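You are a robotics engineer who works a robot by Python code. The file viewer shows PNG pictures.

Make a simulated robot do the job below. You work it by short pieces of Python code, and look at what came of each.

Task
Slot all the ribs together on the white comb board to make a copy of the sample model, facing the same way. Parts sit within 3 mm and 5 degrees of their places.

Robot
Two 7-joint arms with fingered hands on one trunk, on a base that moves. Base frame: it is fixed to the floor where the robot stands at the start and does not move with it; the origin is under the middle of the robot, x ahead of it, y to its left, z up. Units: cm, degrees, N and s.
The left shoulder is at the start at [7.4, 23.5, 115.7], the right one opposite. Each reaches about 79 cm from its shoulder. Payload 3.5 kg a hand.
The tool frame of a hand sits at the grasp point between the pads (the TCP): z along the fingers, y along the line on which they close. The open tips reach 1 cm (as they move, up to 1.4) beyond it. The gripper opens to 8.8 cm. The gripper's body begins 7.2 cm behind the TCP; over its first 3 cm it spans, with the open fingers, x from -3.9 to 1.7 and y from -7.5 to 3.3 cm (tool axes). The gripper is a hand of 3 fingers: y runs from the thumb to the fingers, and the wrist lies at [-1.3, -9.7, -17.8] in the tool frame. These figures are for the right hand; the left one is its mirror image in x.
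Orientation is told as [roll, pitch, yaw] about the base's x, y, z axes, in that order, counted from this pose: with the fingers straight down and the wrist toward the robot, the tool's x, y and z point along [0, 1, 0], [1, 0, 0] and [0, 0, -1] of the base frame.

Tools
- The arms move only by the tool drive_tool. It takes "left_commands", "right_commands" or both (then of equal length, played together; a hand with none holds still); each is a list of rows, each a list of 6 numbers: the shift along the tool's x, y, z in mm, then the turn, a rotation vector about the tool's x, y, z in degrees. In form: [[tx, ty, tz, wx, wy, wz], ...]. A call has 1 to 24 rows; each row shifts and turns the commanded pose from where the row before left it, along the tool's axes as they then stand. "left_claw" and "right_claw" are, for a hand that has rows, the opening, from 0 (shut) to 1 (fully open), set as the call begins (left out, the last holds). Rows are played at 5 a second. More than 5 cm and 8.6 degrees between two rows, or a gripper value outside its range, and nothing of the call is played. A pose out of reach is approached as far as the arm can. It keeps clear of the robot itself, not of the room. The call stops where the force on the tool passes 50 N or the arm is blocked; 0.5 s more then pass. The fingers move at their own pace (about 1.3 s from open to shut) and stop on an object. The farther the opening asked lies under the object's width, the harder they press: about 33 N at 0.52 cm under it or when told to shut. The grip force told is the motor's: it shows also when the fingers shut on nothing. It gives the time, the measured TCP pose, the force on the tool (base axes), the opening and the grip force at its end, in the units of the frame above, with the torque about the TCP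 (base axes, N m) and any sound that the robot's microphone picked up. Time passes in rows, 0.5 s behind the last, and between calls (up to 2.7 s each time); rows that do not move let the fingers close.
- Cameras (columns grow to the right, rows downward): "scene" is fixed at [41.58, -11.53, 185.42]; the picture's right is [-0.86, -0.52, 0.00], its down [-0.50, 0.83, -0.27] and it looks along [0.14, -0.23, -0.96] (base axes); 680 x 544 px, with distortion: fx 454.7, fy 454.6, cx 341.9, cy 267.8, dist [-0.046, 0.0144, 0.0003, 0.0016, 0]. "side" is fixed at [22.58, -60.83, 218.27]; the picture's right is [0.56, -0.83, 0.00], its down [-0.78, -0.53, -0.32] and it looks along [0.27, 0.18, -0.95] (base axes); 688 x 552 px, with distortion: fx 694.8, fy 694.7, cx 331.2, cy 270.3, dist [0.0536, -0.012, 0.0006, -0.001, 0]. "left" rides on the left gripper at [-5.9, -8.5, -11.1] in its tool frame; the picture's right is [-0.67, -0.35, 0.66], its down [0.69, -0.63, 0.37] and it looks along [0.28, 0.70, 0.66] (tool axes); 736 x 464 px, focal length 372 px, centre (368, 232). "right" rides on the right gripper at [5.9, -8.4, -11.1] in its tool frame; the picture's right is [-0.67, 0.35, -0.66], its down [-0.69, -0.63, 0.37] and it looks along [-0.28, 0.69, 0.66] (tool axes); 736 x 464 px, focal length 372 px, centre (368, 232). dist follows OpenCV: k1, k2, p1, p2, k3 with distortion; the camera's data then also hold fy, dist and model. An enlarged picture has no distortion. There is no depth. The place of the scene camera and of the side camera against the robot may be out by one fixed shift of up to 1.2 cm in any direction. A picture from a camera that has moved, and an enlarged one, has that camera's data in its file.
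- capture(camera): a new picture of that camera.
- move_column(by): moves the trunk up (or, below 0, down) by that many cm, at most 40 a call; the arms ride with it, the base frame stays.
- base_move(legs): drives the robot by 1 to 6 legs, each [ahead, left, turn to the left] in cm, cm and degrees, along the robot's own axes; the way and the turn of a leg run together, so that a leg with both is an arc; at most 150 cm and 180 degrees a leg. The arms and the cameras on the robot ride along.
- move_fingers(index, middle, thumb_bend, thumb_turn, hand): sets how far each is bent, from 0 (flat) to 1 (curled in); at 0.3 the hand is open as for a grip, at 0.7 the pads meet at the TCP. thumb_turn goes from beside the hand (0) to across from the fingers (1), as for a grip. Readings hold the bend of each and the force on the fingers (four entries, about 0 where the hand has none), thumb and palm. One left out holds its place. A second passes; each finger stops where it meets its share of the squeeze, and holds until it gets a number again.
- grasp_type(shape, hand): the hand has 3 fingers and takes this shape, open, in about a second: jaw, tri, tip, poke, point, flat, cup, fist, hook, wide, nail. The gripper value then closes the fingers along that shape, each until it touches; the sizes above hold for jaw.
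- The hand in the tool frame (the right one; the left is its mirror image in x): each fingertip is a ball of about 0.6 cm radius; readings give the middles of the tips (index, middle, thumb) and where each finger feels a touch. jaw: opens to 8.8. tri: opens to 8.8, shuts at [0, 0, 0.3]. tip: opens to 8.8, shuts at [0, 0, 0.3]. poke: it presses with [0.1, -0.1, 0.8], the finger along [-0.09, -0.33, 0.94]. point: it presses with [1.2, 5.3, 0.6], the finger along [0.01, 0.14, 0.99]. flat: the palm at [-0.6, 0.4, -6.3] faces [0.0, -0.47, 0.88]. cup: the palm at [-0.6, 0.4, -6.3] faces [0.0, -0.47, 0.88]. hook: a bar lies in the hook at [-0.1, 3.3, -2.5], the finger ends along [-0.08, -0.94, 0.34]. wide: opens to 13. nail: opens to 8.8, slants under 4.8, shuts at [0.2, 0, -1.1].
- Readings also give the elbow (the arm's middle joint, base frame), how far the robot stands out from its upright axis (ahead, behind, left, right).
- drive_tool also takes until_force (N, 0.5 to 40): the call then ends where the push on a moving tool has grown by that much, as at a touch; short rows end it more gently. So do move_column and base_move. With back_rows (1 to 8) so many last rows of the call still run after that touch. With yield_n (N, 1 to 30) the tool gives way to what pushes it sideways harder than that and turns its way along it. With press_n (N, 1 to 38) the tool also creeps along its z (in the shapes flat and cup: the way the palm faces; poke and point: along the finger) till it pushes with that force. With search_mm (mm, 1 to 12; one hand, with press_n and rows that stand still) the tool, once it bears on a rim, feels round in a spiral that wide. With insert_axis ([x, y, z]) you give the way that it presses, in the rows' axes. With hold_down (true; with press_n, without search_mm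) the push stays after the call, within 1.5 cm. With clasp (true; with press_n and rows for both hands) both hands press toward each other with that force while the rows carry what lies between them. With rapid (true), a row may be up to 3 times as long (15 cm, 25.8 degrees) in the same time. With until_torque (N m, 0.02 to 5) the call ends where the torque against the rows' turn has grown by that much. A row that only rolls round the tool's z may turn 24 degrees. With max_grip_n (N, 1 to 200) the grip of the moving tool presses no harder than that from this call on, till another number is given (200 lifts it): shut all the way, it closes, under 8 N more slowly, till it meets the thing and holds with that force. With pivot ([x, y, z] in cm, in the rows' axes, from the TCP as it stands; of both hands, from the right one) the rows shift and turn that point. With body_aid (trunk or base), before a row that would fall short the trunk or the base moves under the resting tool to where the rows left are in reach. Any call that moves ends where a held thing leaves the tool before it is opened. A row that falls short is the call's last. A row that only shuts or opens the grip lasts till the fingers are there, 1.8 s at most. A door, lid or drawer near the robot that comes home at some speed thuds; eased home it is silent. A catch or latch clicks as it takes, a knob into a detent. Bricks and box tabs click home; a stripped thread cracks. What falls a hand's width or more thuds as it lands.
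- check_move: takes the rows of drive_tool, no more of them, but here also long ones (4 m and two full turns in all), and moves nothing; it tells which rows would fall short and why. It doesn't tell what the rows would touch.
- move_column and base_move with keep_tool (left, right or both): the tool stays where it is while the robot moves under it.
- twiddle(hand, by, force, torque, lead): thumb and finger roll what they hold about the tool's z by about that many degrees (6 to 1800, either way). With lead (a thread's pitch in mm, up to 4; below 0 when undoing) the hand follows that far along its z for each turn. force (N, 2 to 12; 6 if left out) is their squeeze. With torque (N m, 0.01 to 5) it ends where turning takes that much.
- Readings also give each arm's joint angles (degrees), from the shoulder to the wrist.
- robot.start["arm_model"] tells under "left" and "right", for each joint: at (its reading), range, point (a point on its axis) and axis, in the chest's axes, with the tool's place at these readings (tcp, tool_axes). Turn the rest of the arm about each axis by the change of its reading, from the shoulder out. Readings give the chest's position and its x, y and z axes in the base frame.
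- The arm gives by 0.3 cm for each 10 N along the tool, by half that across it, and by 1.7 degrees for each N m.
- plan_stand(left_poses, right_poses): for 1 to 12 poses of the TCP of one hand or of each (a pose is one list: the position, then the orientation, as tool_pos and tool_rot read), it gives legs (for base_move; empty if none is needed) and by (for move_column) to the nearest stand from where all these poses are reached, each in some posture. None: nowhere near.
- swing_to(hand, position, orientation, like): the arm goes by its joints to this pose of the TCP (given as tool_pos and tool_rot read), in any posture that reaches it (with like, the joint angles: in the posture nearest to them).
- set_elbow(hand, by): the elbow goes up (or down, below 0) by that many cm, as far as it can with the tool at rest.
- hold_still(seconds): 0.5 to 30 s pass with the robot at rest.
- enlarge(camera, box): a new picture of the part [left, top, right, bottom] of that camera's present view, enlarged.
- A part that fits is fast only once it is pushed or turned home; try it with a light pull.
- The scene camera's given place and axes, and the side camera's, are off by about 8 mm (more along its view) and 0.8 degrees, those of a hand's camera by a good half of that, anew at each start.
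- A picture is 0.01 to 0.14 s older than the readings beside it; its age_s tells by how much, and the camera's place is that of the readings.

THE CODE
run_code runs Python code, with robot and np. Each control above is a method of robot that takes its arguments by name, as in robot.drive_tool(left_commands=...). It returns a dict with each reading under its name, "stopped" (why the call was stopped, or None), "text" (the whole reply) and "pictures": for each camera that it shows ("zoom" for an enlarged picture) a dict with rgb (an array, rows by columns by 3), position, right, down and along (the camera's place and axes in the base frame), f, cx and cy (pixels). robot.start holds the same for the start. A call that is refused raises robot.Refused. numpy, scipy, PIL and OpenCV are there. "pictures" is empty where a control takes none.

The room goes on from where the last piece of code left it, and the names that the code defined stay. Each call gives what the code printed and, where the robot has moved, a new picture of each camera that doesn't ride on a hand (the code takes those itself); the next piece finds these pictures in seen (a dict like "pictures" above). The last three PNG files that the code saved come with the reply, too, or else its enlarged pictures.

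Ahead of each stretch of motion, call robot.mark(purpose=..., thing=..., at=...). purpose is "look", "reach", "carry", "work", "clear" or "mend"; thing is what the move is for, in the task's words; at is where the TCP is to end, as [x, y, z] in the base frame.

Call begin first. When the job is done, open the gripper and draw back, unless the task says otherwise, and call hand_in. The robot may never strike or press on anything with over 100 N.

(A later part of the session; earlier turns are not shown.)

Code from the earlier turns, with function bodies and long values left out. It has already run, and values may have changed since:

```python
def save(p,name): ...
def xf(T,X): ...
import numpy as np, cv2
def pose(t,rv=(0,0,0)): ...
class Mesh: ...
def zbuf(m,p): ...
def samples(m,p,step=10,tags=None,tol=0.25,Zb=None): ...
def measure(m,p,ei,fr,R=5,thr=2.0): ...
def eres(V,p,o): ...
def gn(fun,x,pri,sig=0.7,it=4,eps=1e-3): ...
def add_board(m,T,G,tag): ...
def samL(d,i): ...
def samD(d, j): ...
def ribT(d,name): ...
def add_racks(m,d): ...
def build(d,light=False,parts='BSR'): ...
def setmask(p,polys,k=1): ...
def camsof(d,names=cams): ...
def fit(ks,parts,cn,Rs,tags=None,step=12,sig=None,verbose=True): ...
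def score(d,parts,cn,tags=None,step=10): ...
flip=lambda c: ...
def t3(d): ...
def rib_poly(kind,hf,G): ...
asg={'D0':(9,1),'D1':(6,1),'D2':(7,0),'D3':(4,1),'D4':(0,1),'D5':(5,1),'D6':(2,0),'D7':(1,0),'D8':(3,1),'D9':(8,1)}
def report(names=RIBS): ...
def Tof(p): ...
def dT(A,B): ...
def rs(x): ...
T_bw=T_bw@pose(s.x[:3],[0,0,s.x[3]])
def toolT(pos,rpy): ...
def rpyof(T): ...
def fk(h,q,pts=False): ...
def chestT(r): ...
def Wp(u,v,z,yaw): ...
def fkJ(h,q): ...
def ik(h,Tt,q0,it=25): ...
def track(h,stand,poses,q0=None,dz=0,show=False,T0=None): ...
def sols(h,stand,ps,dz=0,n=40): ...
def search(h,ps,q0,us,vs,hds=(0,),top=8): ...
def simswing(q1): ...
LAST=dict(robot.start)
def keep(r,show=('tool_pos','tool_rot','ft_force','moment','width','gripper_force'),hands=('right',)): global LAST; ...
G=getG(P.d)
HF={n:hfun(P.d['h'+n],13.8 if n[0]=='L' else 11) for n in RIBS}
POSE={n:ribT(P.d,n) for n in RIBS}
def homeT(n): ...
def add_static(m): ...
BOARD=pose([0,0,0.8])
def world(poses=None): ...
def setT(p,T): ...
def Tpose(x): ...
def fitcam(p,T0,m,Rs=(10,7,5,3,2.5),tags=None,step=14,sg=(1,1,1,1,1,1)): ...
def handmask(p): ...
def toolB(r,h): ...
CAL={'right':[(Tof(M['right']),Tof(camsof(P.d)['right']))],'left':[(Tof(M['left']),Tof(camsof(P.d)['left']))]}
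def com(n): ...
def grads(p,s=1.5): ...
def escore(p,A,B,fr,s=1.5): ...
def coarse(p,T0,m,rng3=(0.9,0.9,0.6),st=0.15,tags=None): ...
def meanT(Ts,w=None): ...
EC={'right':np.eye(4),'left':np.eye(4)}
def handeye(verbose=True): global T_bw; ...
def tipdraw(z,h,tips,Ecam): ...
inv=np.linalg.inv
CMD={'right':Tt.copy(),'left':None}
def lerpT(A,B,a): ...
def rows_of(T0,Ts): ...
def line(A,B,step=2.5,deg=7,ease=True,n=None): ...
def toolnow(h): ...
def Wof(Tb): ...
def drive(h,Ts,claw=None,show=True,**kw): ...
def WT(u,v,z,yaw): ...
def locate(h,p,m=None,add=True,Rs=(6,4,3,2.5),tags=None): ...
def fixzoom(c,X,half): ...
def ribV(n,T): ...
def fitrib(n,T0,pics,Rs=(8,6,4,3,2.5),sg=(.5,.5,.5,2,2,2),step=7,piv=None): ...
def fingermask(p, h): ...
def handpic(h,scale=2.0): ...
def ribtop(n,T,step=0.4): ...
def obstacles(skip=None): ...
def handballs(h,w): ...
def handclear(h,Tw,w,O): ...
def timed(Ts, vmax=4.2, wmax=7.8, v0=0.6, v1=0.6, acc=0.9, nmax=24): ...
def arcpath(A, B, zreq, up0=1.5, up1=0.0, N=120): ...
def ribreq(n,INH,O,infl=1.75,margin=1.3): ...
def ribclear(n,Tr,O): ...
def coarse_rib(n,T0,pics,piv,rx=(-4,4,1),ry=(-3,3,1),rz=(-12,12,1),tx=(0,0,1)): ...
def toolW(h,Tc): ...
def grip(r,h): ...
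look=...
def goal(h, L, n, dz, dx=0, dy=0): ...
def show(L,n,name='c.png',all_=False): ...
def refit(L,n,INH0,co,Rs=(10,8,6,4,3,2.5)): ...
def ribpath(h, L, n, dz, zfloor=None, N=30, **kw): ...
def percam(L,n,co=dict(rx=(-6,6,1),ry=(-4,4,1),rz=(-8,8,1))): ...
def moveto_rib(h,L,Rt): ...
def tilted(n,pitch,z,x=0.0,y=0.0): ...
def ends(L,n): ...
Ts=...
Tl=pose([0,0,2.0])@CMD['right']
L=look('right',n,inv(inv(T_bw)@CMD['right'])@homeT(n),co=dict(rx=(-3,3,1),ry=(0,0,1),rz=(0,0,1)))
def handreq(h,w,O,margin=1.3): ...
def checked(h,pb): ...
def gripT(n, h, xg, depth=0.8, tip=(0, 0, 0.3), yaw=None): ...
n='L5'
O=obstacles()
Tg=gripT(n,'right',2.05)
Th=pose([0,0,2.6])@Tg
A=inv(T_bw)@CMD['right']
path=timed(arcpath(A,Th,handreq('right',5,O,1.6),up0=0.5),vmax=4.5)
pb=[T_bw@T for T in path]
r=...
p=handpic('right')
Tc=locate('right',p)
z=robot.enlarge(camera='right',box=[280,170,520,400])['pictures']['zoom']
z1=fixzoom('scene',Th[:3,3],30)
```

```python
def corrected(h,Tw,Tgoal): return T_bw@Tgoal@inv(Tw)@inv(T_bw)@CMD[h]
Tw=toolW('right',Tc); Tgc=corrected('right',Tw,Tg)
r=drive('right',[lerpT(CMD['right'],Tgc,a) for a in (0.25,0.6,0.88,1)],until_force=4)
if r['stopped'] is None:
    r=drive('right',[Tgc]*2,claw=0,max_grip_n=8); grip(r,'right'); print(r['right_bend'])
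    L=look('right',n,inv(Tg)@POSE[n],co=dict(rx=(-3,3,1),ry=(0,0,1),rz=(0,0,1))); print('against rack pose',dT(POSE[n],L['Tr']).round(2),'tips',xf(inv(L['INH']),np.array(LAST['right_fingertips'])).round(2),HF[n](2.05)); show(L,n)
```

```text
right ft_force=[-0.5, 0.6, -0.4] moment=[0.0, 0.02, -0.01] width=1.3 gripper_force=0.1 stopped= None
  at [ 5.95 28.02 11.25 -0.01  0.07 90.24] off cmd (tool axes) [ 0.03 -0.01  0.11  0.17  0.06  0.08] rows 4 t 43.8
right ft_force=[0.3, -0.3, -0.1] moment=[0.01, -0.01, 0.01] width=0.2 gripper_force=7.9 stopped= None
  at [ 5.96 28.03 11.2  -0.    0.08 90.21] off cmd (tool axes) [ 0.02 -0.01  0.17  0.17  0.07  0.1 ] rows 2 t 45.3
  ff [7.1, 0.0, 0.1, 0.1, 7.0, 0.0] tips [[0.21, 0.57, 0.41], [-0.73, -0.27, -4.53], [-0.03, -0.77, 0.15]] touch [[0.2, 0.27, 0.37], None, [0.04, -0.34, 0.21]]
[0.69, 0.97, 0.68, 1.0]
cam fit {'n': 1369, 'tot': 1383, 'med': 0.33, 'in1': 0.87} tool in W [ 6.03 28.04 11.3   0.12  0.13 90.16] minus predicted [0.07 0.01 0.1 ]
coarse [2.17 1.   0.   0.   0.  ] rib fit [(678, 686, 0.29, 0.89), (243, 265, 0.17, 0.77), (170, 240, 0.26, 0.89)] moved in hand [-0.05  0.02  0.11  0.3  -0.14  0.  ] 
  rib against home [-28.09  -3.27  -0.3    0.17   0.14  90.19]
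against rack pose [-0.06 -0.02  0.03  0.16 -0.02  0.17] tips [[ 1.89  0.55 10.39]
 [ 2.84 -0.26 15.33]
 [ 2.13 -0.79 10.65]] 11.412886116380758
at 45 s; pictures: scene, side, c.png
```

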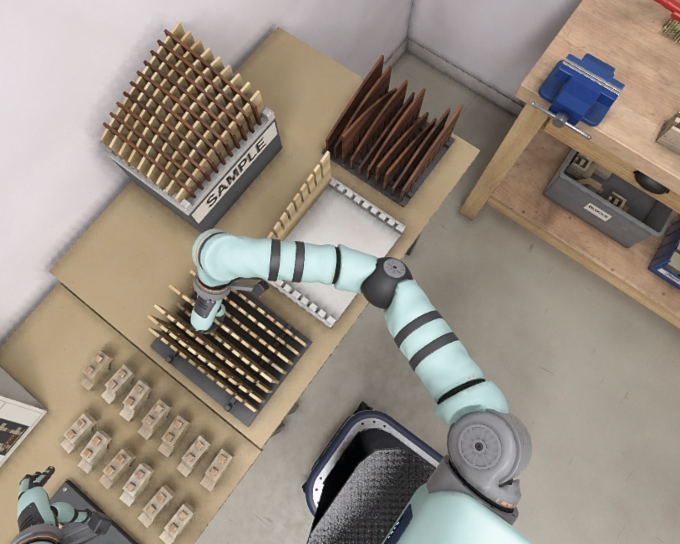

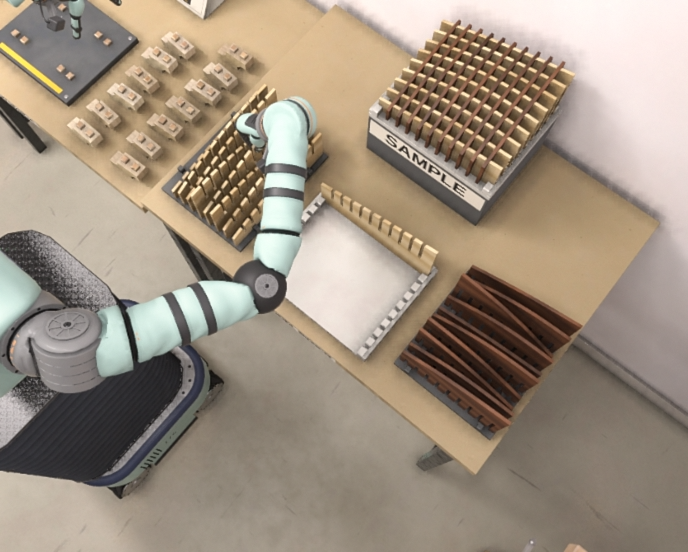

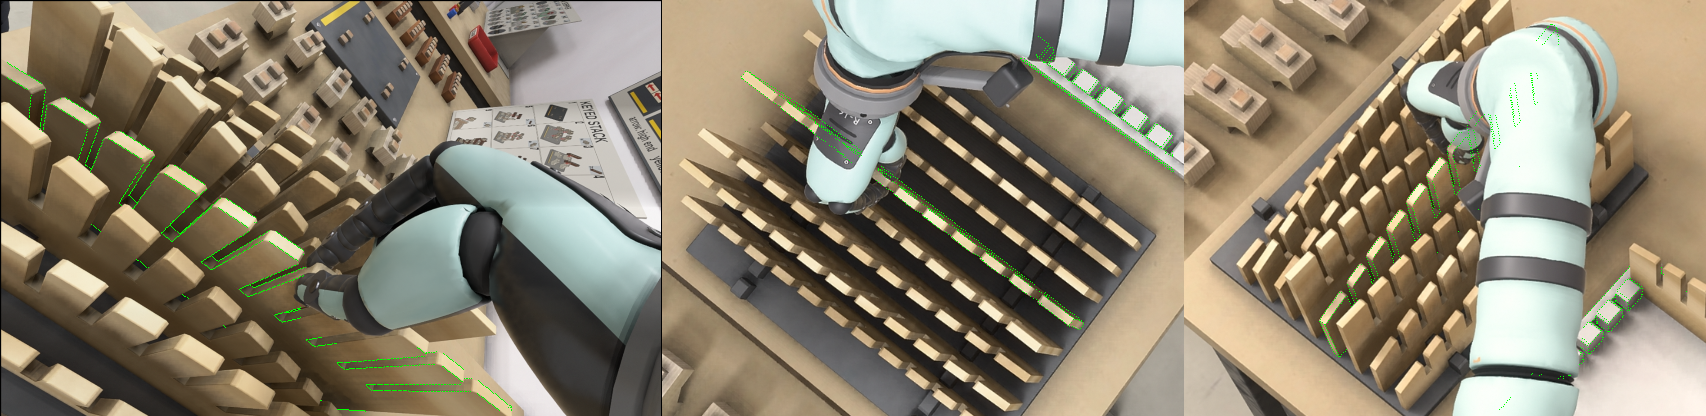

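```python
INH=L['INH']; O=obstacles(n)
robot.mark(purpose='carry',thing='second tallest light rib to slot 8 of the comb board',at=list((T_bw@homeT(n)@inv(INH))[:3,3].round(1)))
Tl=pose([0,0,13.0])@CMD['right']
pb=timed([lerpT(CMD['right'],Tl,a) for a in np.linspace(0,1,20)],vmax=2.2,v0=0.4,v1=0.5,acc=0.5)
r=drive('right',pb); grip(r,'right')
L=look('right',n,INH,co=dict(rx=(-12,12,2),ry=(-6,2,2),rz=(-14,14,2))); Ts=percam(L,n,dict(rx=(-2,2,1),ry=(-2,2,1),rz=(-4,4,1))); print('tips',xf(inv(L['INH']),np.array(LAST['right_fingertips'])).round(2)); show(L,n)
```

```text
right ft_force=[-0.1, -0.4, -0.3] moment=[0.0, -0.03, 0.03] width=0.2 gripper_force=8.4 stopped= None
  at [ 6.1  28.01 24.32  0.03  0.07 90.29] off cmd (tool axes) [-0.11 -0.01  0.05  0.16  0.1   0.03] rows 10 t 47.8
  ff [7.0, 0.0, 0.0, 0.0, 6.9, 0.0] tips [[0.21, 0.57, 0.41], [-0.77, -0.25, -4.9], [-0.03, -0.77, 0.15]] touch [[0.08, 0.34, 0.25], None, [0.02, -0.25, 0.25]]
cam fit {'n': 529, 'tot': 623, 'med': 0.4, 'in1': 0.82} tool in W [ 6.13 27.97 24.46  0.21  0.03 90.15] minus predicted [ 0.03 -0.04  0.14]
coarse [ 2.33 -2.   -2.    6.    0.  ] rib fit [(808, 818, 0.31, 0.93), (268, 300, 0.45, 0.79), (268, 370, 0.5, 0.77)] moved in hand [ 0.04  0.03 -0.03 -2.92 -1.29  6.07] 
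  rib against home [-27.32  -2.87  12.8   -1.09  -3.07  96.22]
[(809, 817, 0.31, 0.94)] [-27.32  -2.87  12.81  -1.08  -3.05  96.23]
[(263, 299, 0.14, 0.9)] [-27.35  -2.88  12.66  -1.22  -2.95  96.29]
[(264, 368, 0.13, 0.87)] [-27.26  -2.93  12.84  -1.34  -3.1   96.43]
tips [[ 1.91  0.55 10.45]
 [ 2.92 -0.62 15.69]
 [ 2.01 -0.82 10.64]]
at 48 s; pictures: scene, side, c.png
```

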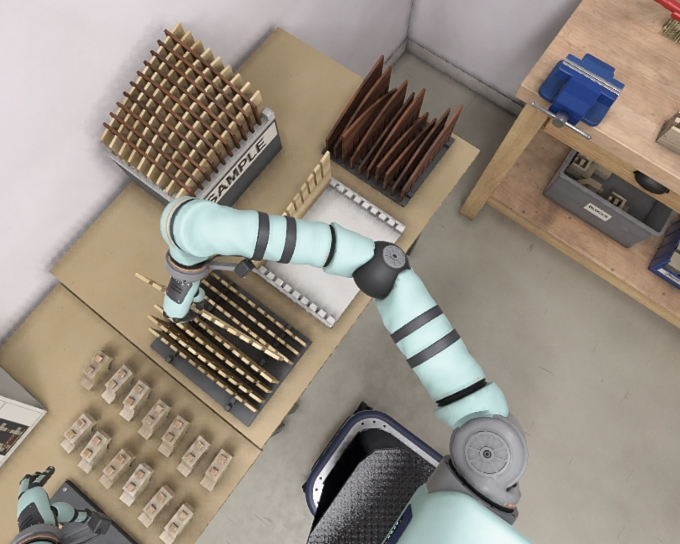

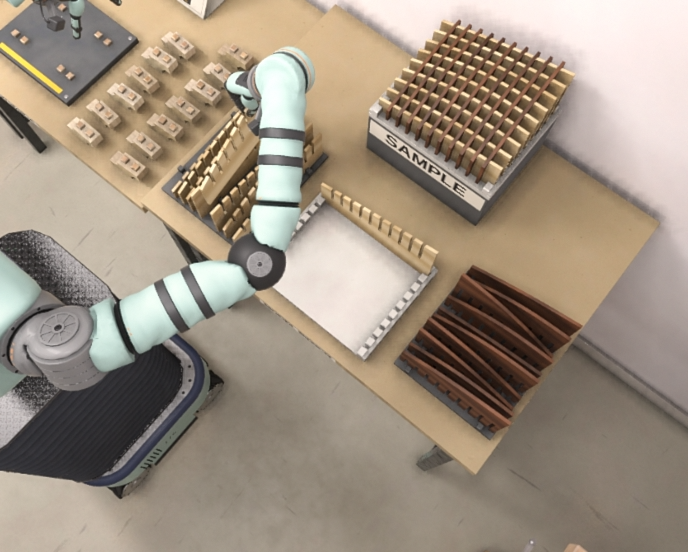

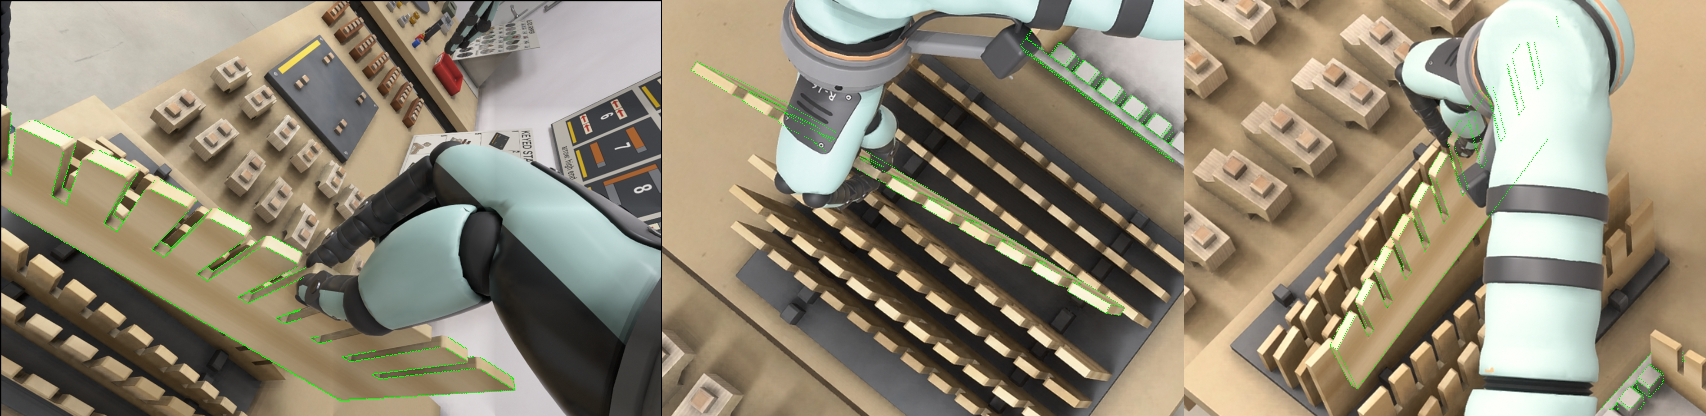

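```python
def carry(h,L,n,Rt,up0=0.3,margin=1.8,vmax=3.6,wmax=6.0,infl=1.75,extra=1):
    O=obstacles(n); Dc=inv(L['Tw'])@inv(T_bw)@CMD[h]; B=Rt@inv(L['INH'])
    path=timed(arcpath(L['Tw'],B,ribreq(n,L['INH'],O,infl=infl,margin=margin),up0=up0),vmax=vmax,wmax=wmax,v0=0.5,v1=0.3,acc=0.6)
    print(len(path),'rib clear',[round(float(ribclear(n,T@L['INH'],O)),1) for T in path],'hand clear',round(min(handclear(h,T,0.2,O) for T in path),1))
    pb=[T_bw@T@Dc for T in path]; pb+=[pb[-1]]*min(extra,24-len(pb)); return pb
INH=L['INH']; pb=carry('right',L,n,tilted(n,-2.0,2.5))
if len(pb)<=24 and checked('right',pb):
    r=drive('right',pb); grip(r,'right')
    L=look('right',n,INH,co=dict(rx=(-4,4,1),ry=(-3,3,1),rz=(-6,6,1))); ends(L,n); show(L,n)
```

```text
25 rib clear [4.1, 4.7, 5.2, 5.1, 5.2, 5.7, 5.8, 6.0, 6.2, 6.5, 6.9, 6.6, 6.1, 5.5, 4.8, 4.3, 3.9, 3.2, 1.3, 1.5, 1.6, 1.7, 1.8, 1.0, 0.7] hand clear 1.8
at 48 s; pictures: none, as the robot has not moved
```

```python
pb=carry('right',L,n,tilted(n,-2.0,2.7),vmax=4.0,wmax=7.0)
if len(pb)<=24 and checked('right',pb):
    r=drive('right',pb); grip(r,'right')
    L=look('right',n,INH,co=dict(rx=(-4,4,1),ry=(-3,3,1),rz=(-6,6,1))); ends(L,n); show(L,n)
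```

```text
23 rib clear [4.1, 4.8, 5.2, 5.1, 5.2, 5.7, 5.9, 6.1, 6.4, 6.8, 6.6, 6.0, 5.3, 4.5, 4.0, 3.4, 1.3, 1.5, 1.6, 1.7, 1.8, 1.2, 0.9] hand clear 2.0
right ft_force=[1.4, -0.2, -1.1] moment=[-0.03, 0.02, 0.01] width=0.0 gripper_force=7.9 stopped= None
  at [ 7.32 -1.55 14.89 -1.09 -2.99 -5.63] off cmd (tool axes) [ 0.01  0.11 -0.1  -0.14 -0.38 -0.23] rows 24 t 53.4
  ff [7.6, 0.1, 0.1, 0.1, 7.5, 0.1] tips [[0.21, 0.57, 0.41], [-0.77, -0.25, -4.9], [0.18, -0.73, 0.25]] touch [[0.23, 0.37, 0.36], None, [0.16, -0.32, 0.3]]
cam fit {'n': 1112, 'tot': 1225, 'med': 0.25, 'in1': 0.86} tool in W [ 7.13 -1.62 14.81 -0.93 -2.89 -5.61] minus predicted [-0.19 -0.07 -0.07]
coarse [ 2.65  1.   -1.   -4.    0.  ] rib fit [(865, 872, 0.33, 0.91), (250, 261, 0.37, 0.8), (258, 282, 0.39, 0.79)] moved in hand [-0.06  0.   -0.06  0.4  -1.1  -4.03] 
  rib against home [ 0.18  0.22  3.01  0.61 -3.63 -3.64]
  ends against home (along, across, up): [[0.24, 1.09, 2.14], [0.13, -0.66, 3.88]]
at 53 s; pictures: scene, side, c.png
```

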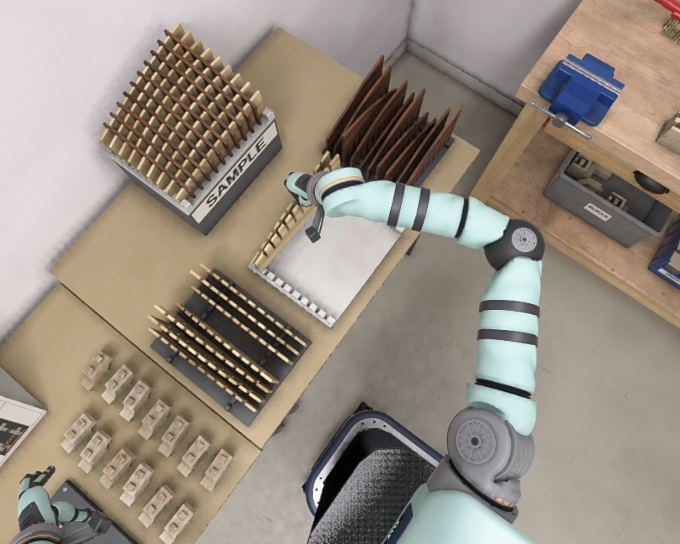

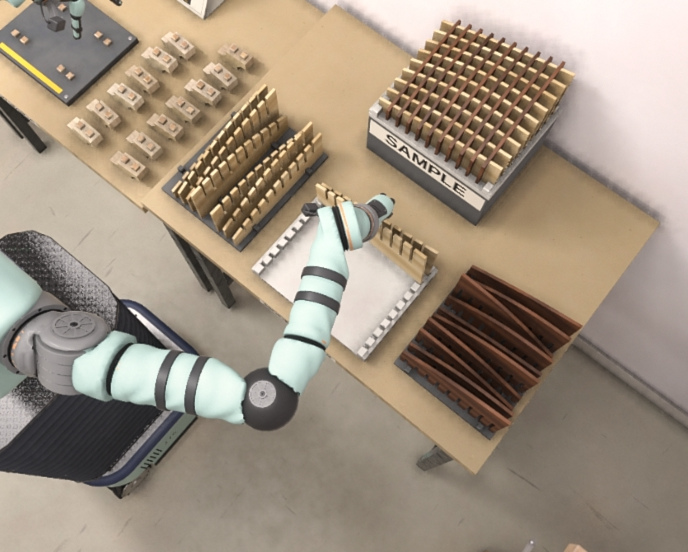

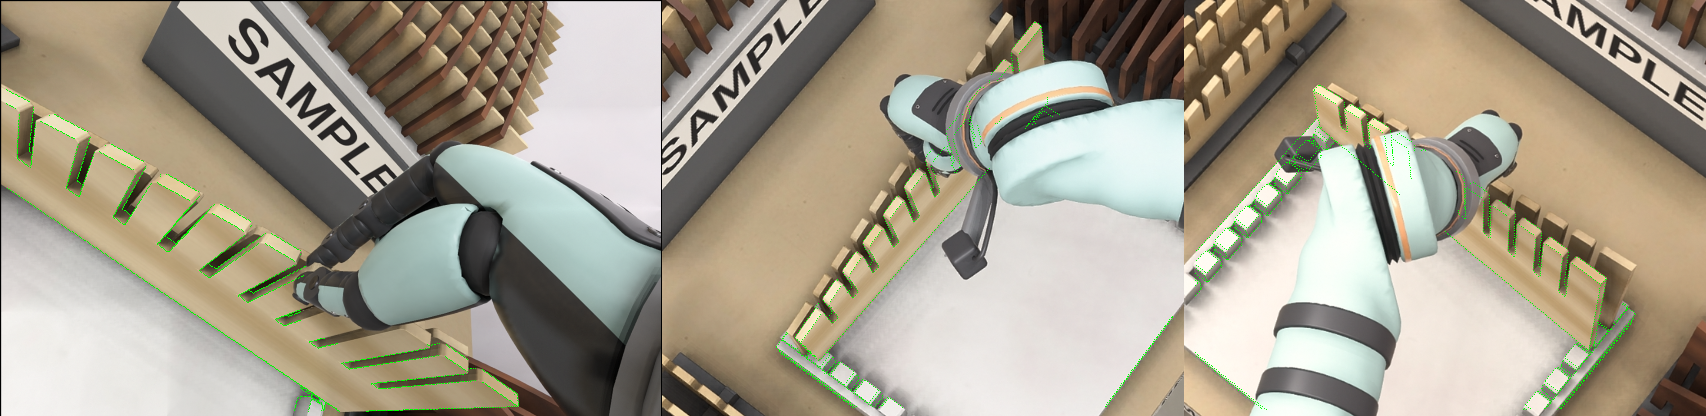

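```python
def pitchof(L,n): return dT(homeT(n),L['Tr'])[4]
def align(h,L,n,z,still=2,x=0.04,rate=0.9):
    p_=pitchof(L,n); Tg=moveto_rib(h,L,tilted(n,p_,z,x*np.sign(-p_))); d=dT(CMD[h],Tg)
    k=int(max(2,np.ceil(max(np.linalg.norm(d[3:])/rate,np.linalg.norm(d[:3])/0.4))))
    r=drive(h,line(CMD[h],Tg,n=k)+[Tg]*still); grip(r,h)
    L=look(h,n,L['INH'],co=dict(rx=(-2,2,1),ry=(-2,2,1),rz=(-4,4,1))); ends(L,n); return L
L=align('right',L,n,2.05); show(L,n)
```

```text
right ft_force=[-0.1, -0.4, -0.8] moment=[0.0, -0.01, 0.0] width=0.0 gripper_force=8.3 stopped= None
  at [ 7.1  -1.36 14.71 -0.7  -2.1  -2.25] off cmd (tool axes) [ 0.02 -0.13 -0.02  0.01  0.05  0.01] rows 7 t 54.9
  ff [7.6, 0.1, 0.0, 0.0, 7.6, 0.0] tips [[0.21, 0.57, 0.41], [-0.77, -0.25, -4.9], [0.18, -0.73, 0.25]] touch [[0.21, 0.23, 0.43], None, [0.19, -0.26, 0.26]]
cam fit {'n': 1219, 'tot': 1301, 'med': 0.26, 'in1': 0.87} tool in W [ 6.99 -1.51 14.79 -0.75 -2.07 -2.28] minus predicted [-0.11 -0.15  0.08]
coarse [2.81 0.   0.   0.   0.  ] rib fit [(857, 865, 0.39, 0.89), (239, 250, 0.82, 0.67), (256, 291, 0.41, 0.91)] moved in hand [-0.    0.   -0.   -0.27  0.16 -0.09] 
  rib against home [-0.01 -0.21  3.   -0.36 -3.23 -0.38]
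  ends against home (along, across, up): [[0.01, -0.12, 2.22], [-0.04, -0.29, 3.77]]
at 55 s; pictures: scene, side, c.png
```

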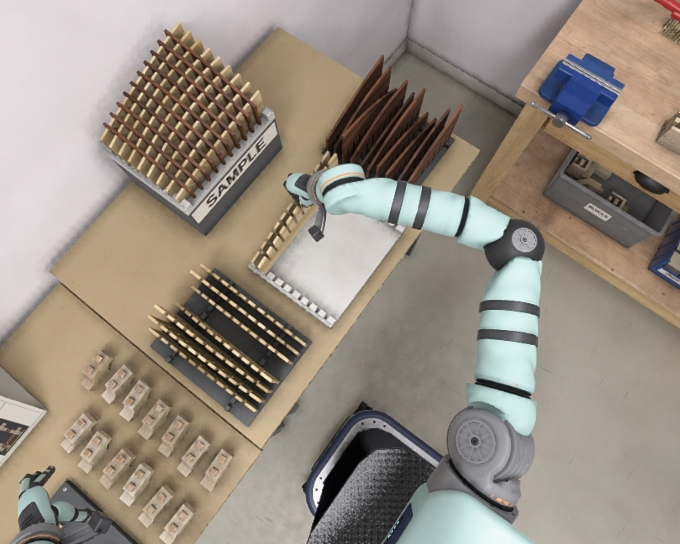

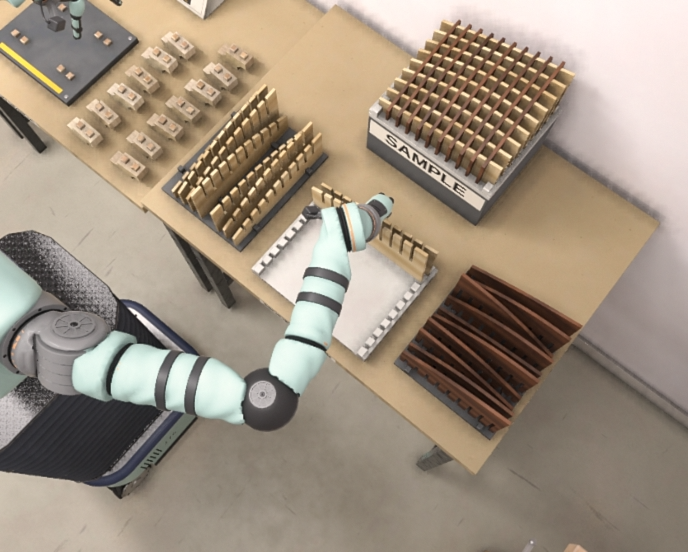

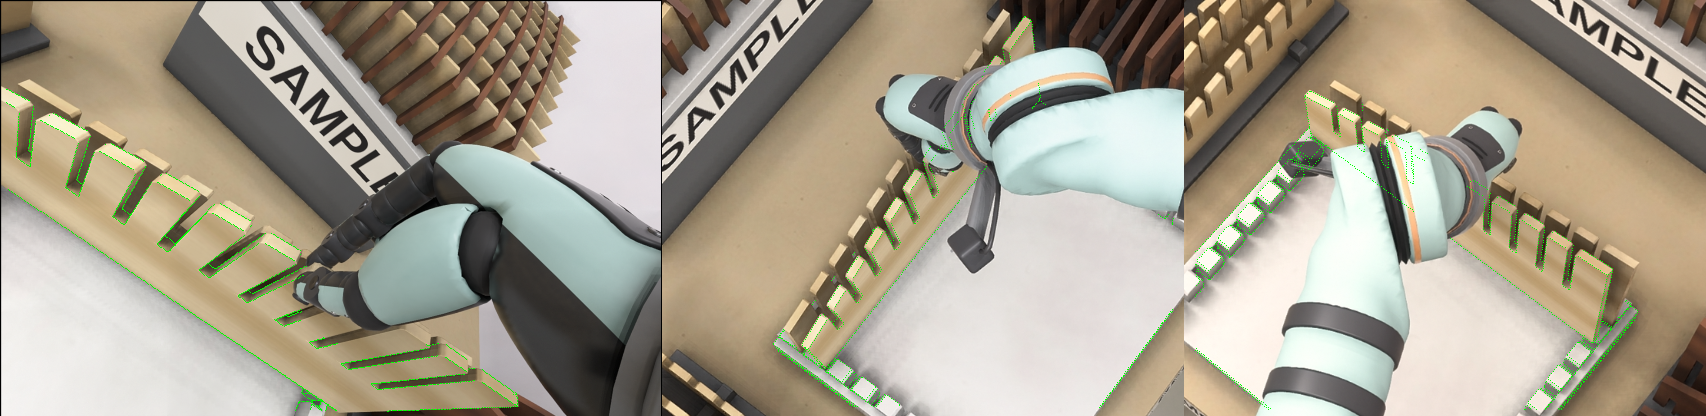

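```python
def joint(h,L,n,Rs=(3,2.5,2.5)):
    V0=ribV(n,np.eye(4)); Pv=pose([0,0,HF[n](0)*0.6]); Pi=inv(Pv); Tc=Tof(L['pics'][0]); T=L['Tr'].copy()
    for R in Rs:
        m=world({n:T}); a,b=m.rng[n]; q0=setT(L['pics'][0],Tc); O=[]; Zb=zbuf(m,q0)
        ei,fr=samples(m,q0,8,None,Zb=Zb); o0=measure(m,q0,ei,fr,R); o0['w']=o0['w']*np.where(np.char.startswith(o0['tag'],'S'),0.15,0.5)
        for q in L['pics'][1:]:
            ei,fr=samples(m,q,5,lambda t:t==n)
            if len(ei)>5: O.append((q,measure(m,q,ei,fr,R)))
        V=m.V.copy()
        def f(x):
            V[a:b]=xf(T@Pv@Tpose(x[:6])@Pi,V0)
            return np.concatenate([eres(V,setT(q0,Tc@Tpose(x[6:])),o0)]+[eres(V,q,o) for q,o in O]),np.concatenate([o0['w']]+[o['w'] for q,o in O])
        x,Hs=gn(f,np.zeros(12),lambda x:x/0.5,sig=0.7); r=f(x)[0]; T=T@Pv@Tpose(x[:6])@Pi; Tc=Tc@Tpose(x[6:])
    i=0; inf=[]
    for o in [o0]+[o for q,o in O]:
        k=len(o['w']); inf.append((k,float(np.median(np.abs(r[i:i+k])).round(2)),float(np.mean(np.abs(r[i:i+k])<1).round(2)))); i+=k
    L=dict(L); L['pics']=[setT(L['pics'][0],Tc)]+L['pics'][1:]; L['Tw']=toolW(h,Tc); L['Tr']=T; L['INH']=inv(L['Tw'])@T; L['inf']=inf
    return L
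def look(h,n,INH,co=None,quiet=False):
    p=handpic(h); T0=inv(T_bw)@CMD[h]@INH; m=world({n:T0})
    Tc,ci=fitcam(p,inv(T_bw)@Tof(p)@EC[h],m,Rs=(8,6,4,3),step=12,tags=lambda t:t!=n,sg=(.3,.3,.3,.4,.4,.4)); q=setT(p,Tc); Tw=toolW(h,Tc)
    T0=Tw@INH; pics=[q]; c=xf(T0,[0,0,4])
    for cn,hs in (('scene',72),('side',80)):
        z=fixzoom(cn,c,hs); z['mask']=handmask(z); pics.append(z)
    piv=xf(inv(INH),[0,0,0.3]); Pv=pose(piv)
    T1,o=coarse_rib(n,T0,pics,piv,**(co or dict(rx=(-4,4,1),ry=(-3,3,1),rz=(-6,6,1))))
    Tr,inf,sd=fitrib(n,T1,pics,Rs=(8,6,4,3))
    L=joint(h,dict(Tw=Tw,Tr=Tr,INH=inv(Tw)@Tr,pics=pics),n); CAL[h].append((Tof(p),Tof(L['pics'][0])))
    print('  look: cam',ci['n'],ci['in1'],'coarse %.2f'%o[0,0],'fit',L['inf'],'\n  tool',np.r_[L['Tw'][:3,3],rpyof(L['Tw'])].round(2),'cmd',Wof(CMD[h]),'\n  moved in hand',dT(INH@Pv,L['INH']@Pv).round(2),'rib against home',dT(homeT(n),L['Tr']).round(2))
    return L
L=joint('right',L,n); print(L['inf'],dT(homeT(n),L['Tr']).round(2)); ends(L,n)
def fitboard(pics):
    m=world({n:L['Tr']}); O=[]; k=84*2+24; T=BOARD.copy(); mb=Mesh(); add_board(mb,np.eye(4),G,'B'); mb.done(); k=len(mb.V); V=m.V.copy()
    for q in pics:
        ei,fr=samples(m,q,5,lambda t:t[0]=='B'); O.append((q,measure(m,q,ei,fr,3)))
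    def f(x):
        V[:k]=xf(T@pose([x[0],x[1],0],[0,0,x[2]]),mb.V); return np.concatenate([eres(V,q,o) for q,o in O]),np.concatenate([o['w'] for q,o in O])
    x,_=gn(f,np.zeros(3),lambda x:x/1.0); return x
print('board shift',fitboard(L['pics'][1:]).round(3))
def lower1(h,L,n,zlow):
    p_=pitchof(L,n); x=0.04*np.sign(-p_); e=ends(L,n); z0=e[:,2].min()
    T1=moveto_rib(h,L,tilted(n,p_,max(1.92,z0-0.2),x)); T2=moveto_rib(h,L,tilted(n,p_,zlow,x))
    r=drive(h,[lerpT(CMD[h],T1,0.55),T1,T1]+line(T1,T2,step=0.3,ease=False),until_force=3); grip(r,h)
    L=look(h,n,L['INH'],co=dict(rx=(-2,2,1),ry=(-2,3,1),rz=(-2,2,1))); ends(L,n); return L
L=lower1('right',L,n,0.45); show(L,n)
```

```text
[(2285, 0.33, 0.84), (370, 0.26, 0.84), (380, 0.21, 0.9)] [-0.05 -0.18  2.97 -0.31 -3.2  -0.46]
  ends against home (along, across, up): [[-0.03, -0.07, 2.2], [-0.07, -0.28, 3.74]]
board shift [-0.004  0.014 -0.008]
  ends against home (along, across, up): [[-0.03, -0.07, 2.2], [-0.07, -0.28, 3.74]]
right ft_force=[0.8, 0.0, -1.3] moment=[-0.02, 0.05, 0.02] width=0.0 gripper_force=7.7 stopped= None
  at [ 7.39 -1.44 13.06 -0.77 -2.13 -1.83] off cmd (tool axes) [ 0.01  0.03 -0.11  0.29 -0.03  0.04] rows 9 t 57.1
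  ff [7.6, 0.1, 0.0, 0.0, 7.6, 0.1] tips [[0.21, 0.57, 0.41], [-0.77, -0.25, -4.9], [0.18, -0.73, 0.25]] touch [[0.18, 0.32, 0.4], None, [0.04, -0.25, 0.2]]
  look: cam 1066 0.89 coarse 2.86 fit [(2350, 0.32, 0.91), (361, 0.43, 0.83), (364, 0.21, 0.88)] 
  tool [ 7.15 -1.5  13.01 -0.72 -2.   -1.82] cmd [ 7.36 -1.45 12.95 -0.74 -2.41 -1.78] 
  moved in hand [-0.01  0.    0.02 -0.   -0.15 -0.26] rib against home [-0.01 -0.06  1.23 -0.4  -3.29 -0.14]
  ends against home (along, across, up): [[0.01, -0.03, 0.43], [-0.03, -0.09, 2.02]]
at 57 s; pictures: scene, side, c.png
```

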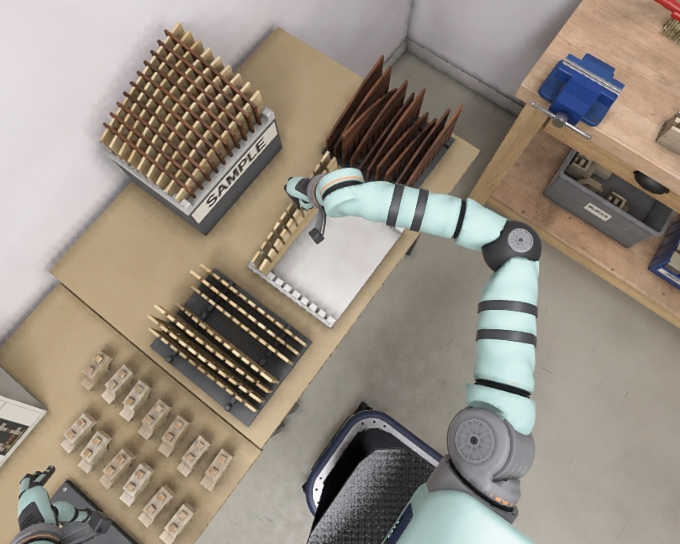

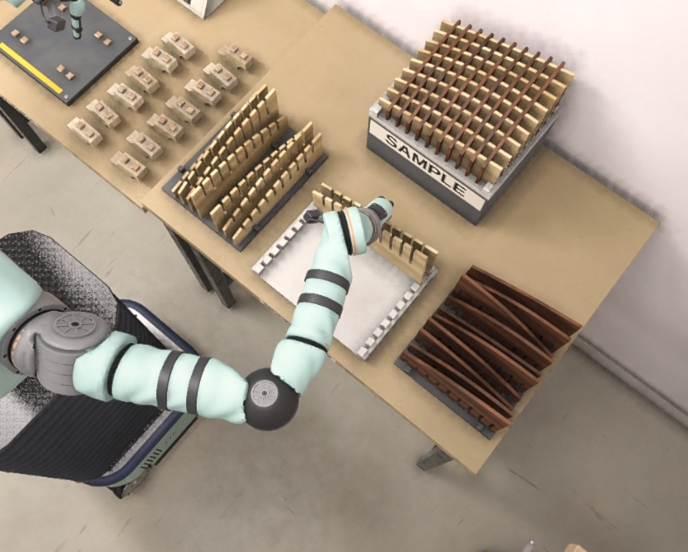

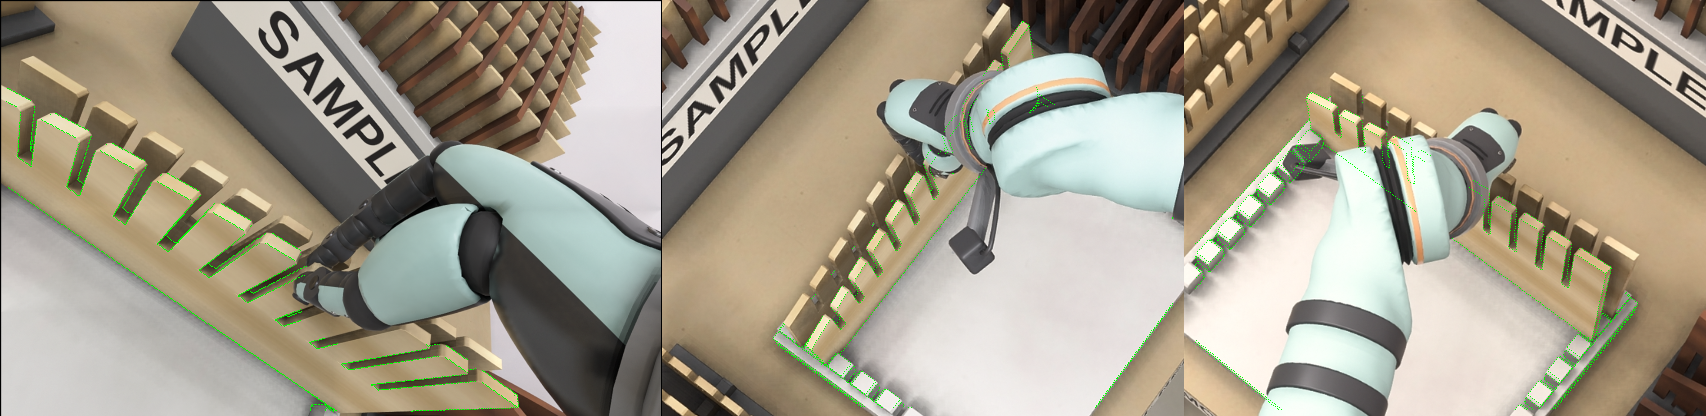

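```python
def lower2(h,L,n,zend=0.0):
    p_=pitchof(L,n); x=0.02*np.sign(-p_); z0=ends(L,n)[:,2].min(); Lh=13.8 if n[0]=='L' else 11
    keys=[(p_,z) for z in np.linspace(z0,0.08+zend,max(2,int((z0-zend)/0.25)+1))[1:]]
    k=max(1,int(np.ceil(abs(p_)/0.65))); keys+=[(p_*(1-(i+1)/k)+1e-4*np.sign(p_),zend+(0.02 if i<k-1 else 0)) for i in range(k)]
    Ts=[moveto_rib(h,L,tilted(n,a,z,x)) for a,z in keys]; Ts=[lerpT(CMD[h],Ts[0],0.5)]+Ts
    r=drive(h,Ts,until_force=4); grip(r,h)
    L=look(h,n,L['INH'],co=dict(rx=(-2,2,1),ry=(-3,3,1),rz=(-1,1,1))); ends(L,n); return L
L=lower2('right',L,n); show(L,n)
```

```text
ends against home (along, across, up): [[0.01, -0.03, 0.43], [-0.03, -0.09, 2.02]]
right ft_force=[0.8, 1.4, 0.3] moment=[0.0, -0.02, -0.04] width=0.0 gripper_force=7.9 stopped= None
  at [ 7.32 -2.07 11.58  2.31 -2.65 -1.54] off cmd (tool axes) [ 0.03 -0.03  0.04  0.08 -0.25 -0.24] rows 8 t 59.1
  ff [8.1, 0.0, 0.0, 0.0, 8.1, 0.1] tips [[0.21, 0.57, 0.41], [-0.77, -0.25, -4.9], [-0.06, -0.62, 0.28]] touch [[0.14, 0.33, 0.26], None, [0.07, -0.33, 0.32]]
  look: cam 1031 0.9 coarse 3.05 fit [(2279, 0.27, 0.9), (373, 0.21, 0.83), (360, 0.24, 0.86)] 
  tool [ 7.22 -2.18 11.7   2.33 -2.74 -1.53] cmd [ 7.34 -2.11 11.62  2.57 -2.71 -1.78] 
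  moved in hand [ 0.02  0.    0.02 -1.02  0.23 -0.18] rib against home [ 0.06 -0.03  0.04 -0.58 -0.04  0.07]
  ends against home (along, across, up): [[0.06, -0.04, 0.03], [0.06, -0.01, 0.05]]
at 59 s; pictures: scene, side, c.png
```

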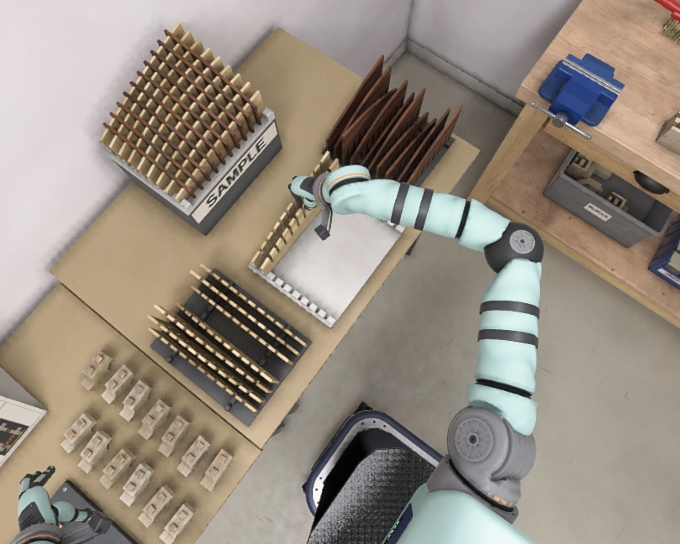

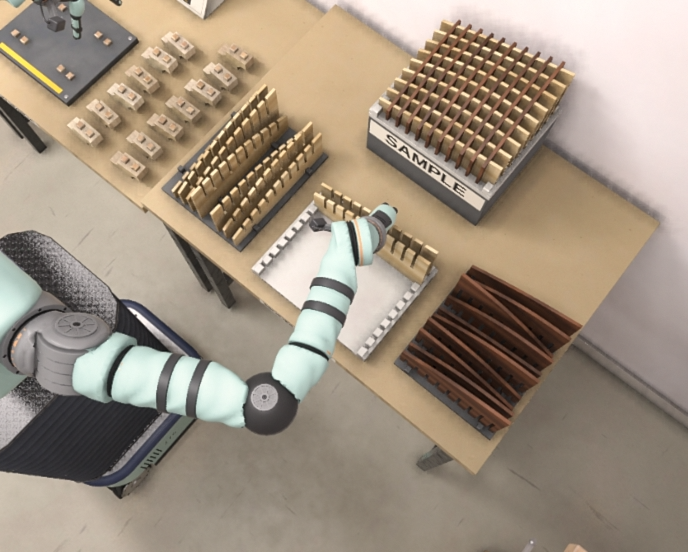

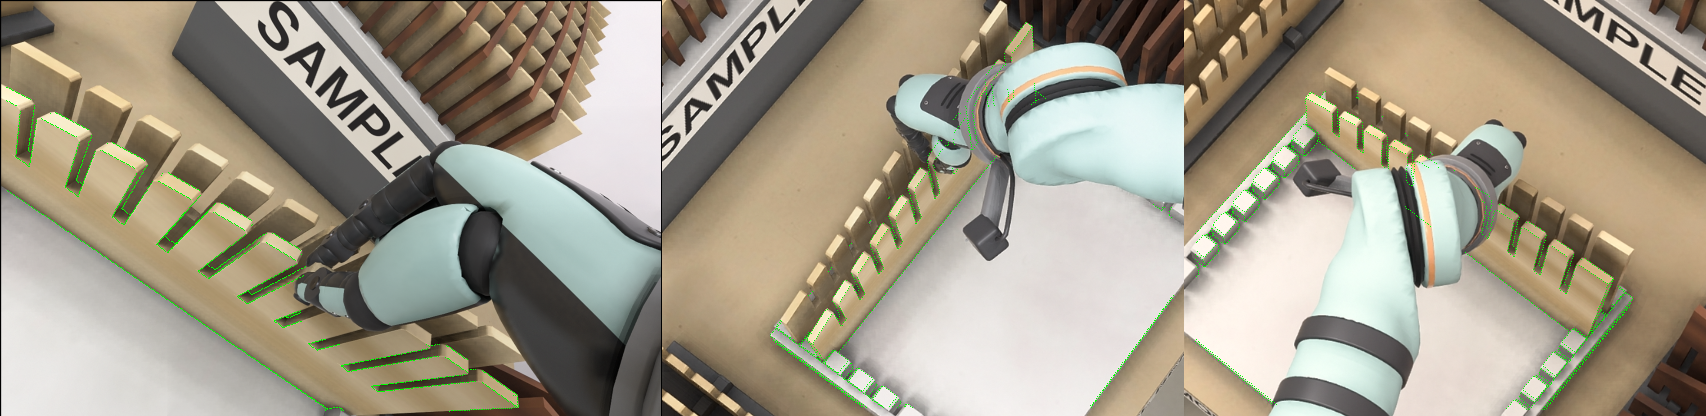

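```python
PINCH={'right':np.array([0.08,-0.08,0.32]),'left':np.array([-0.08,-0.08,0.32])}; SETTLE={'right':(-2.6,3.5),'left':(0,0)}   # roll about tool -x, yaw about up
def gripT(n,h,xg,depth=0.8,settle=None,pinch=None,dy=0):
    X=xf(POSE[n],[xg,0,HF[n](xg)-depth]); k,fl=asg[n]; yaw=(90 if fl else -90) if n[0]=='L' else 0
    ro,ya=SETTLE[h] if settle is None else settle
    T=toolT([0,0,0],[0,ro,yaw-ya]); T[:3,3]=X-T[:3,:3]@((PINCH[h] if pinch is None else np.array(pinch))-[0,dy,0]); return T
def fixpics(c,hs=(72,80)):
    out=[]
    for cn,k in zip(('scene','side'),hs):
        z=fixzoom(cn,c,k); z['mask']=handmask(z); out.append(z)
    return out
def release_and_reach(h,L,n,Th,thing,claw=0.125,side=-0.12,up=2.2,w=1.2):
    POSE[n]=homeT(n) if L is None else L['Tr']; O=obstacles()
    T1=CMD[h]@pose([0,side,0]); T2=pose([0,0,up])@T1
    robot.mark(purpose='clear',thing='placed rib',at=list(T2[:3,3].round(1)))
    r=drive(h,[T1],claw=claw); grip(r,h)
    if max(r[h+'_finger forces'])>1.5 and r[h+'_finger forces'][4]>1.5 and r[h+'_finger forces'][0]>1.5: print('still held'); return None
    return reach(h,Th,thing,w=w,up0=up)
def reach(h,Th,thing,w=1.2,up0=2.2,claw=None,vmax=4.5):
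    O=obstacles(); A=inv(T_bw)@CMD[h]; path=timed(arcpath(A,Th,handreq(h,w,O,1.6),up0=up0+1.0),vmax=vmax,v0=0.7,v1=0.6,acc=1.0)
    print(len(path),'hand clear',[round(float(handclear(h,T,w,O)),1) for T in path]); pb=[T_bw@T for T in path]
    robot.mark(purpose='reach',thing=thing,at=list((pb[-1][:3,3]-[0,0,2.6]).round(1)))
    if len(pb)>24 or not checked(h,pb): return None
    return drive(h,pb,claw=claw)
def hoverlook(h,n,check=()):
    p=handpic(h); Tc=locate(h,p); q=setT(p,Tc); pics=[q]+fixpics(xf(POSE[n],[0,0,5]))
    Tr,inf,sd=fitrib(n,POSE[n],pics,Rs=(5,3,2.5)); print('  target',n,inf,'against model',dT(POSE[n],Tr).round(2)); 
    for k in check:
        Tk,inf,sd=fitrib(k,POSE[k],fixpics(xf(POSE[k],[0,0,5])),Rs=(5,3,2.5)); print('  placed',k,inf,'against home',dT(homeT(k),Tk).round(2)); POSE[k]=Tk
    L=joint(h,dict(Tw=toolW(h,Tc),Tr=Tr,INH=None,pics=pics),n); print('  joint',L['inf'],dT(POSE[n],L['Tr']).round(2),'tool',np.r_[L['Tw'][:3,3],rpyof(L['Tw'])].round(2),'cmd',Wof(CMD[h])); POSE[n]=L['Tr']
    return L
handeye(False)
nx='L3'; Th=pose([0,0,2.6])@gripT(nx,'right',2.0)
r=release_and_reach('right',L,n,Th,'third light rib')
if r: prev=n; n=nx; L=hoverlook('right',n,check=('L0','L5')); show(L,n); print(LAST['right_fingertips'])
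```

```text
right ft_force=[0.4, 0.2, 0.1] moment=[0.01, 0.02, 0.0] width=0.21 gripper_force=0.1 stopped= None
  at [ 7.14 -2.04 11.82  2.28 -2.68 -1.65] off cmd (tool axes) [ 0.04 -0.02 -0.01  0.05 -0.26 -0.2 ] rows 1 t 59.7
  ff [0.6, 0.0, 0.0, 0.1, 0.5, 0.1] tips [[0.05, 0.73, 0.45], [-0.77, -0.25, -4.9], [-0.01, -0.95, 0.33]] touch [[0.06, 0.24, 0.42], None, [0.1, -0.27, 0.28]]
17 hand clear [0.1, 0.9, 2.5, 3.3, 4.0, 4.7, 5.5, 6.3, 6.8, 4.9, 4.0, 4.0, 4.1, 2.5, 1.6, 1.3, 1.3]
right ft_force=[0.4, -0.4, 0.5] moment=[-0.01, 0.01, 0.0] width=0.97 gripper_force=0.0 stopped= None
  at [ 6.09 32.87 13.73  0.12 -2.52 86.41] off cmd (tool axes) [-0.03 -0.08  0.1   0.08  0.12  0.09] rows 17 t 64.2
cam fit {'n': 1136, 'tot': 1160, 'med': 0.31, 'in1': 0.89} tool in W [ 6.01 33.01 13.75  0.02 -2.68 86.43] minus predicted [-0.08  0.14  0.02]
  target L3 [(584, 591, 0.21, 0.92), (230, 251, 0.31, 0.77), (132, 209, 0.26, 0.84)] against model [ 0.    0.01 -0.    0.05 -0.03 -0.01]
  placed L0 [(215, 234, 0.25, 0.9), (245, 246, 0.14, 0.91)] against home [-0.02 -0.05 -0.   -0.31 -0.05 -0.04]
  placed L5 [(250, 266, 0.13, 0.96), (302, 308, 0.15, 0.97)] against home [ 0.05 -0.02  0.04 -0.16 -0.02  0.09]
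  joint [(1446, 0.33, 0.87), (334, 0.35, 0.81), (200, 0.25, 0.84)] [ 0.01  0.02  0.    0.13 -0.06 -0.01] tool [ 6.01 33.01 13.75  0.02 -2.69 86.43] cmd [ 6.07 32.95 13.83  0.   -2.6  86.5 ]
[[0.1, 1.14, 0.41], [-0.83, -0.34, -4.0], [0.0, -1.2, 0.29]]
at 64 s; pictures: scene, side, c.png
```

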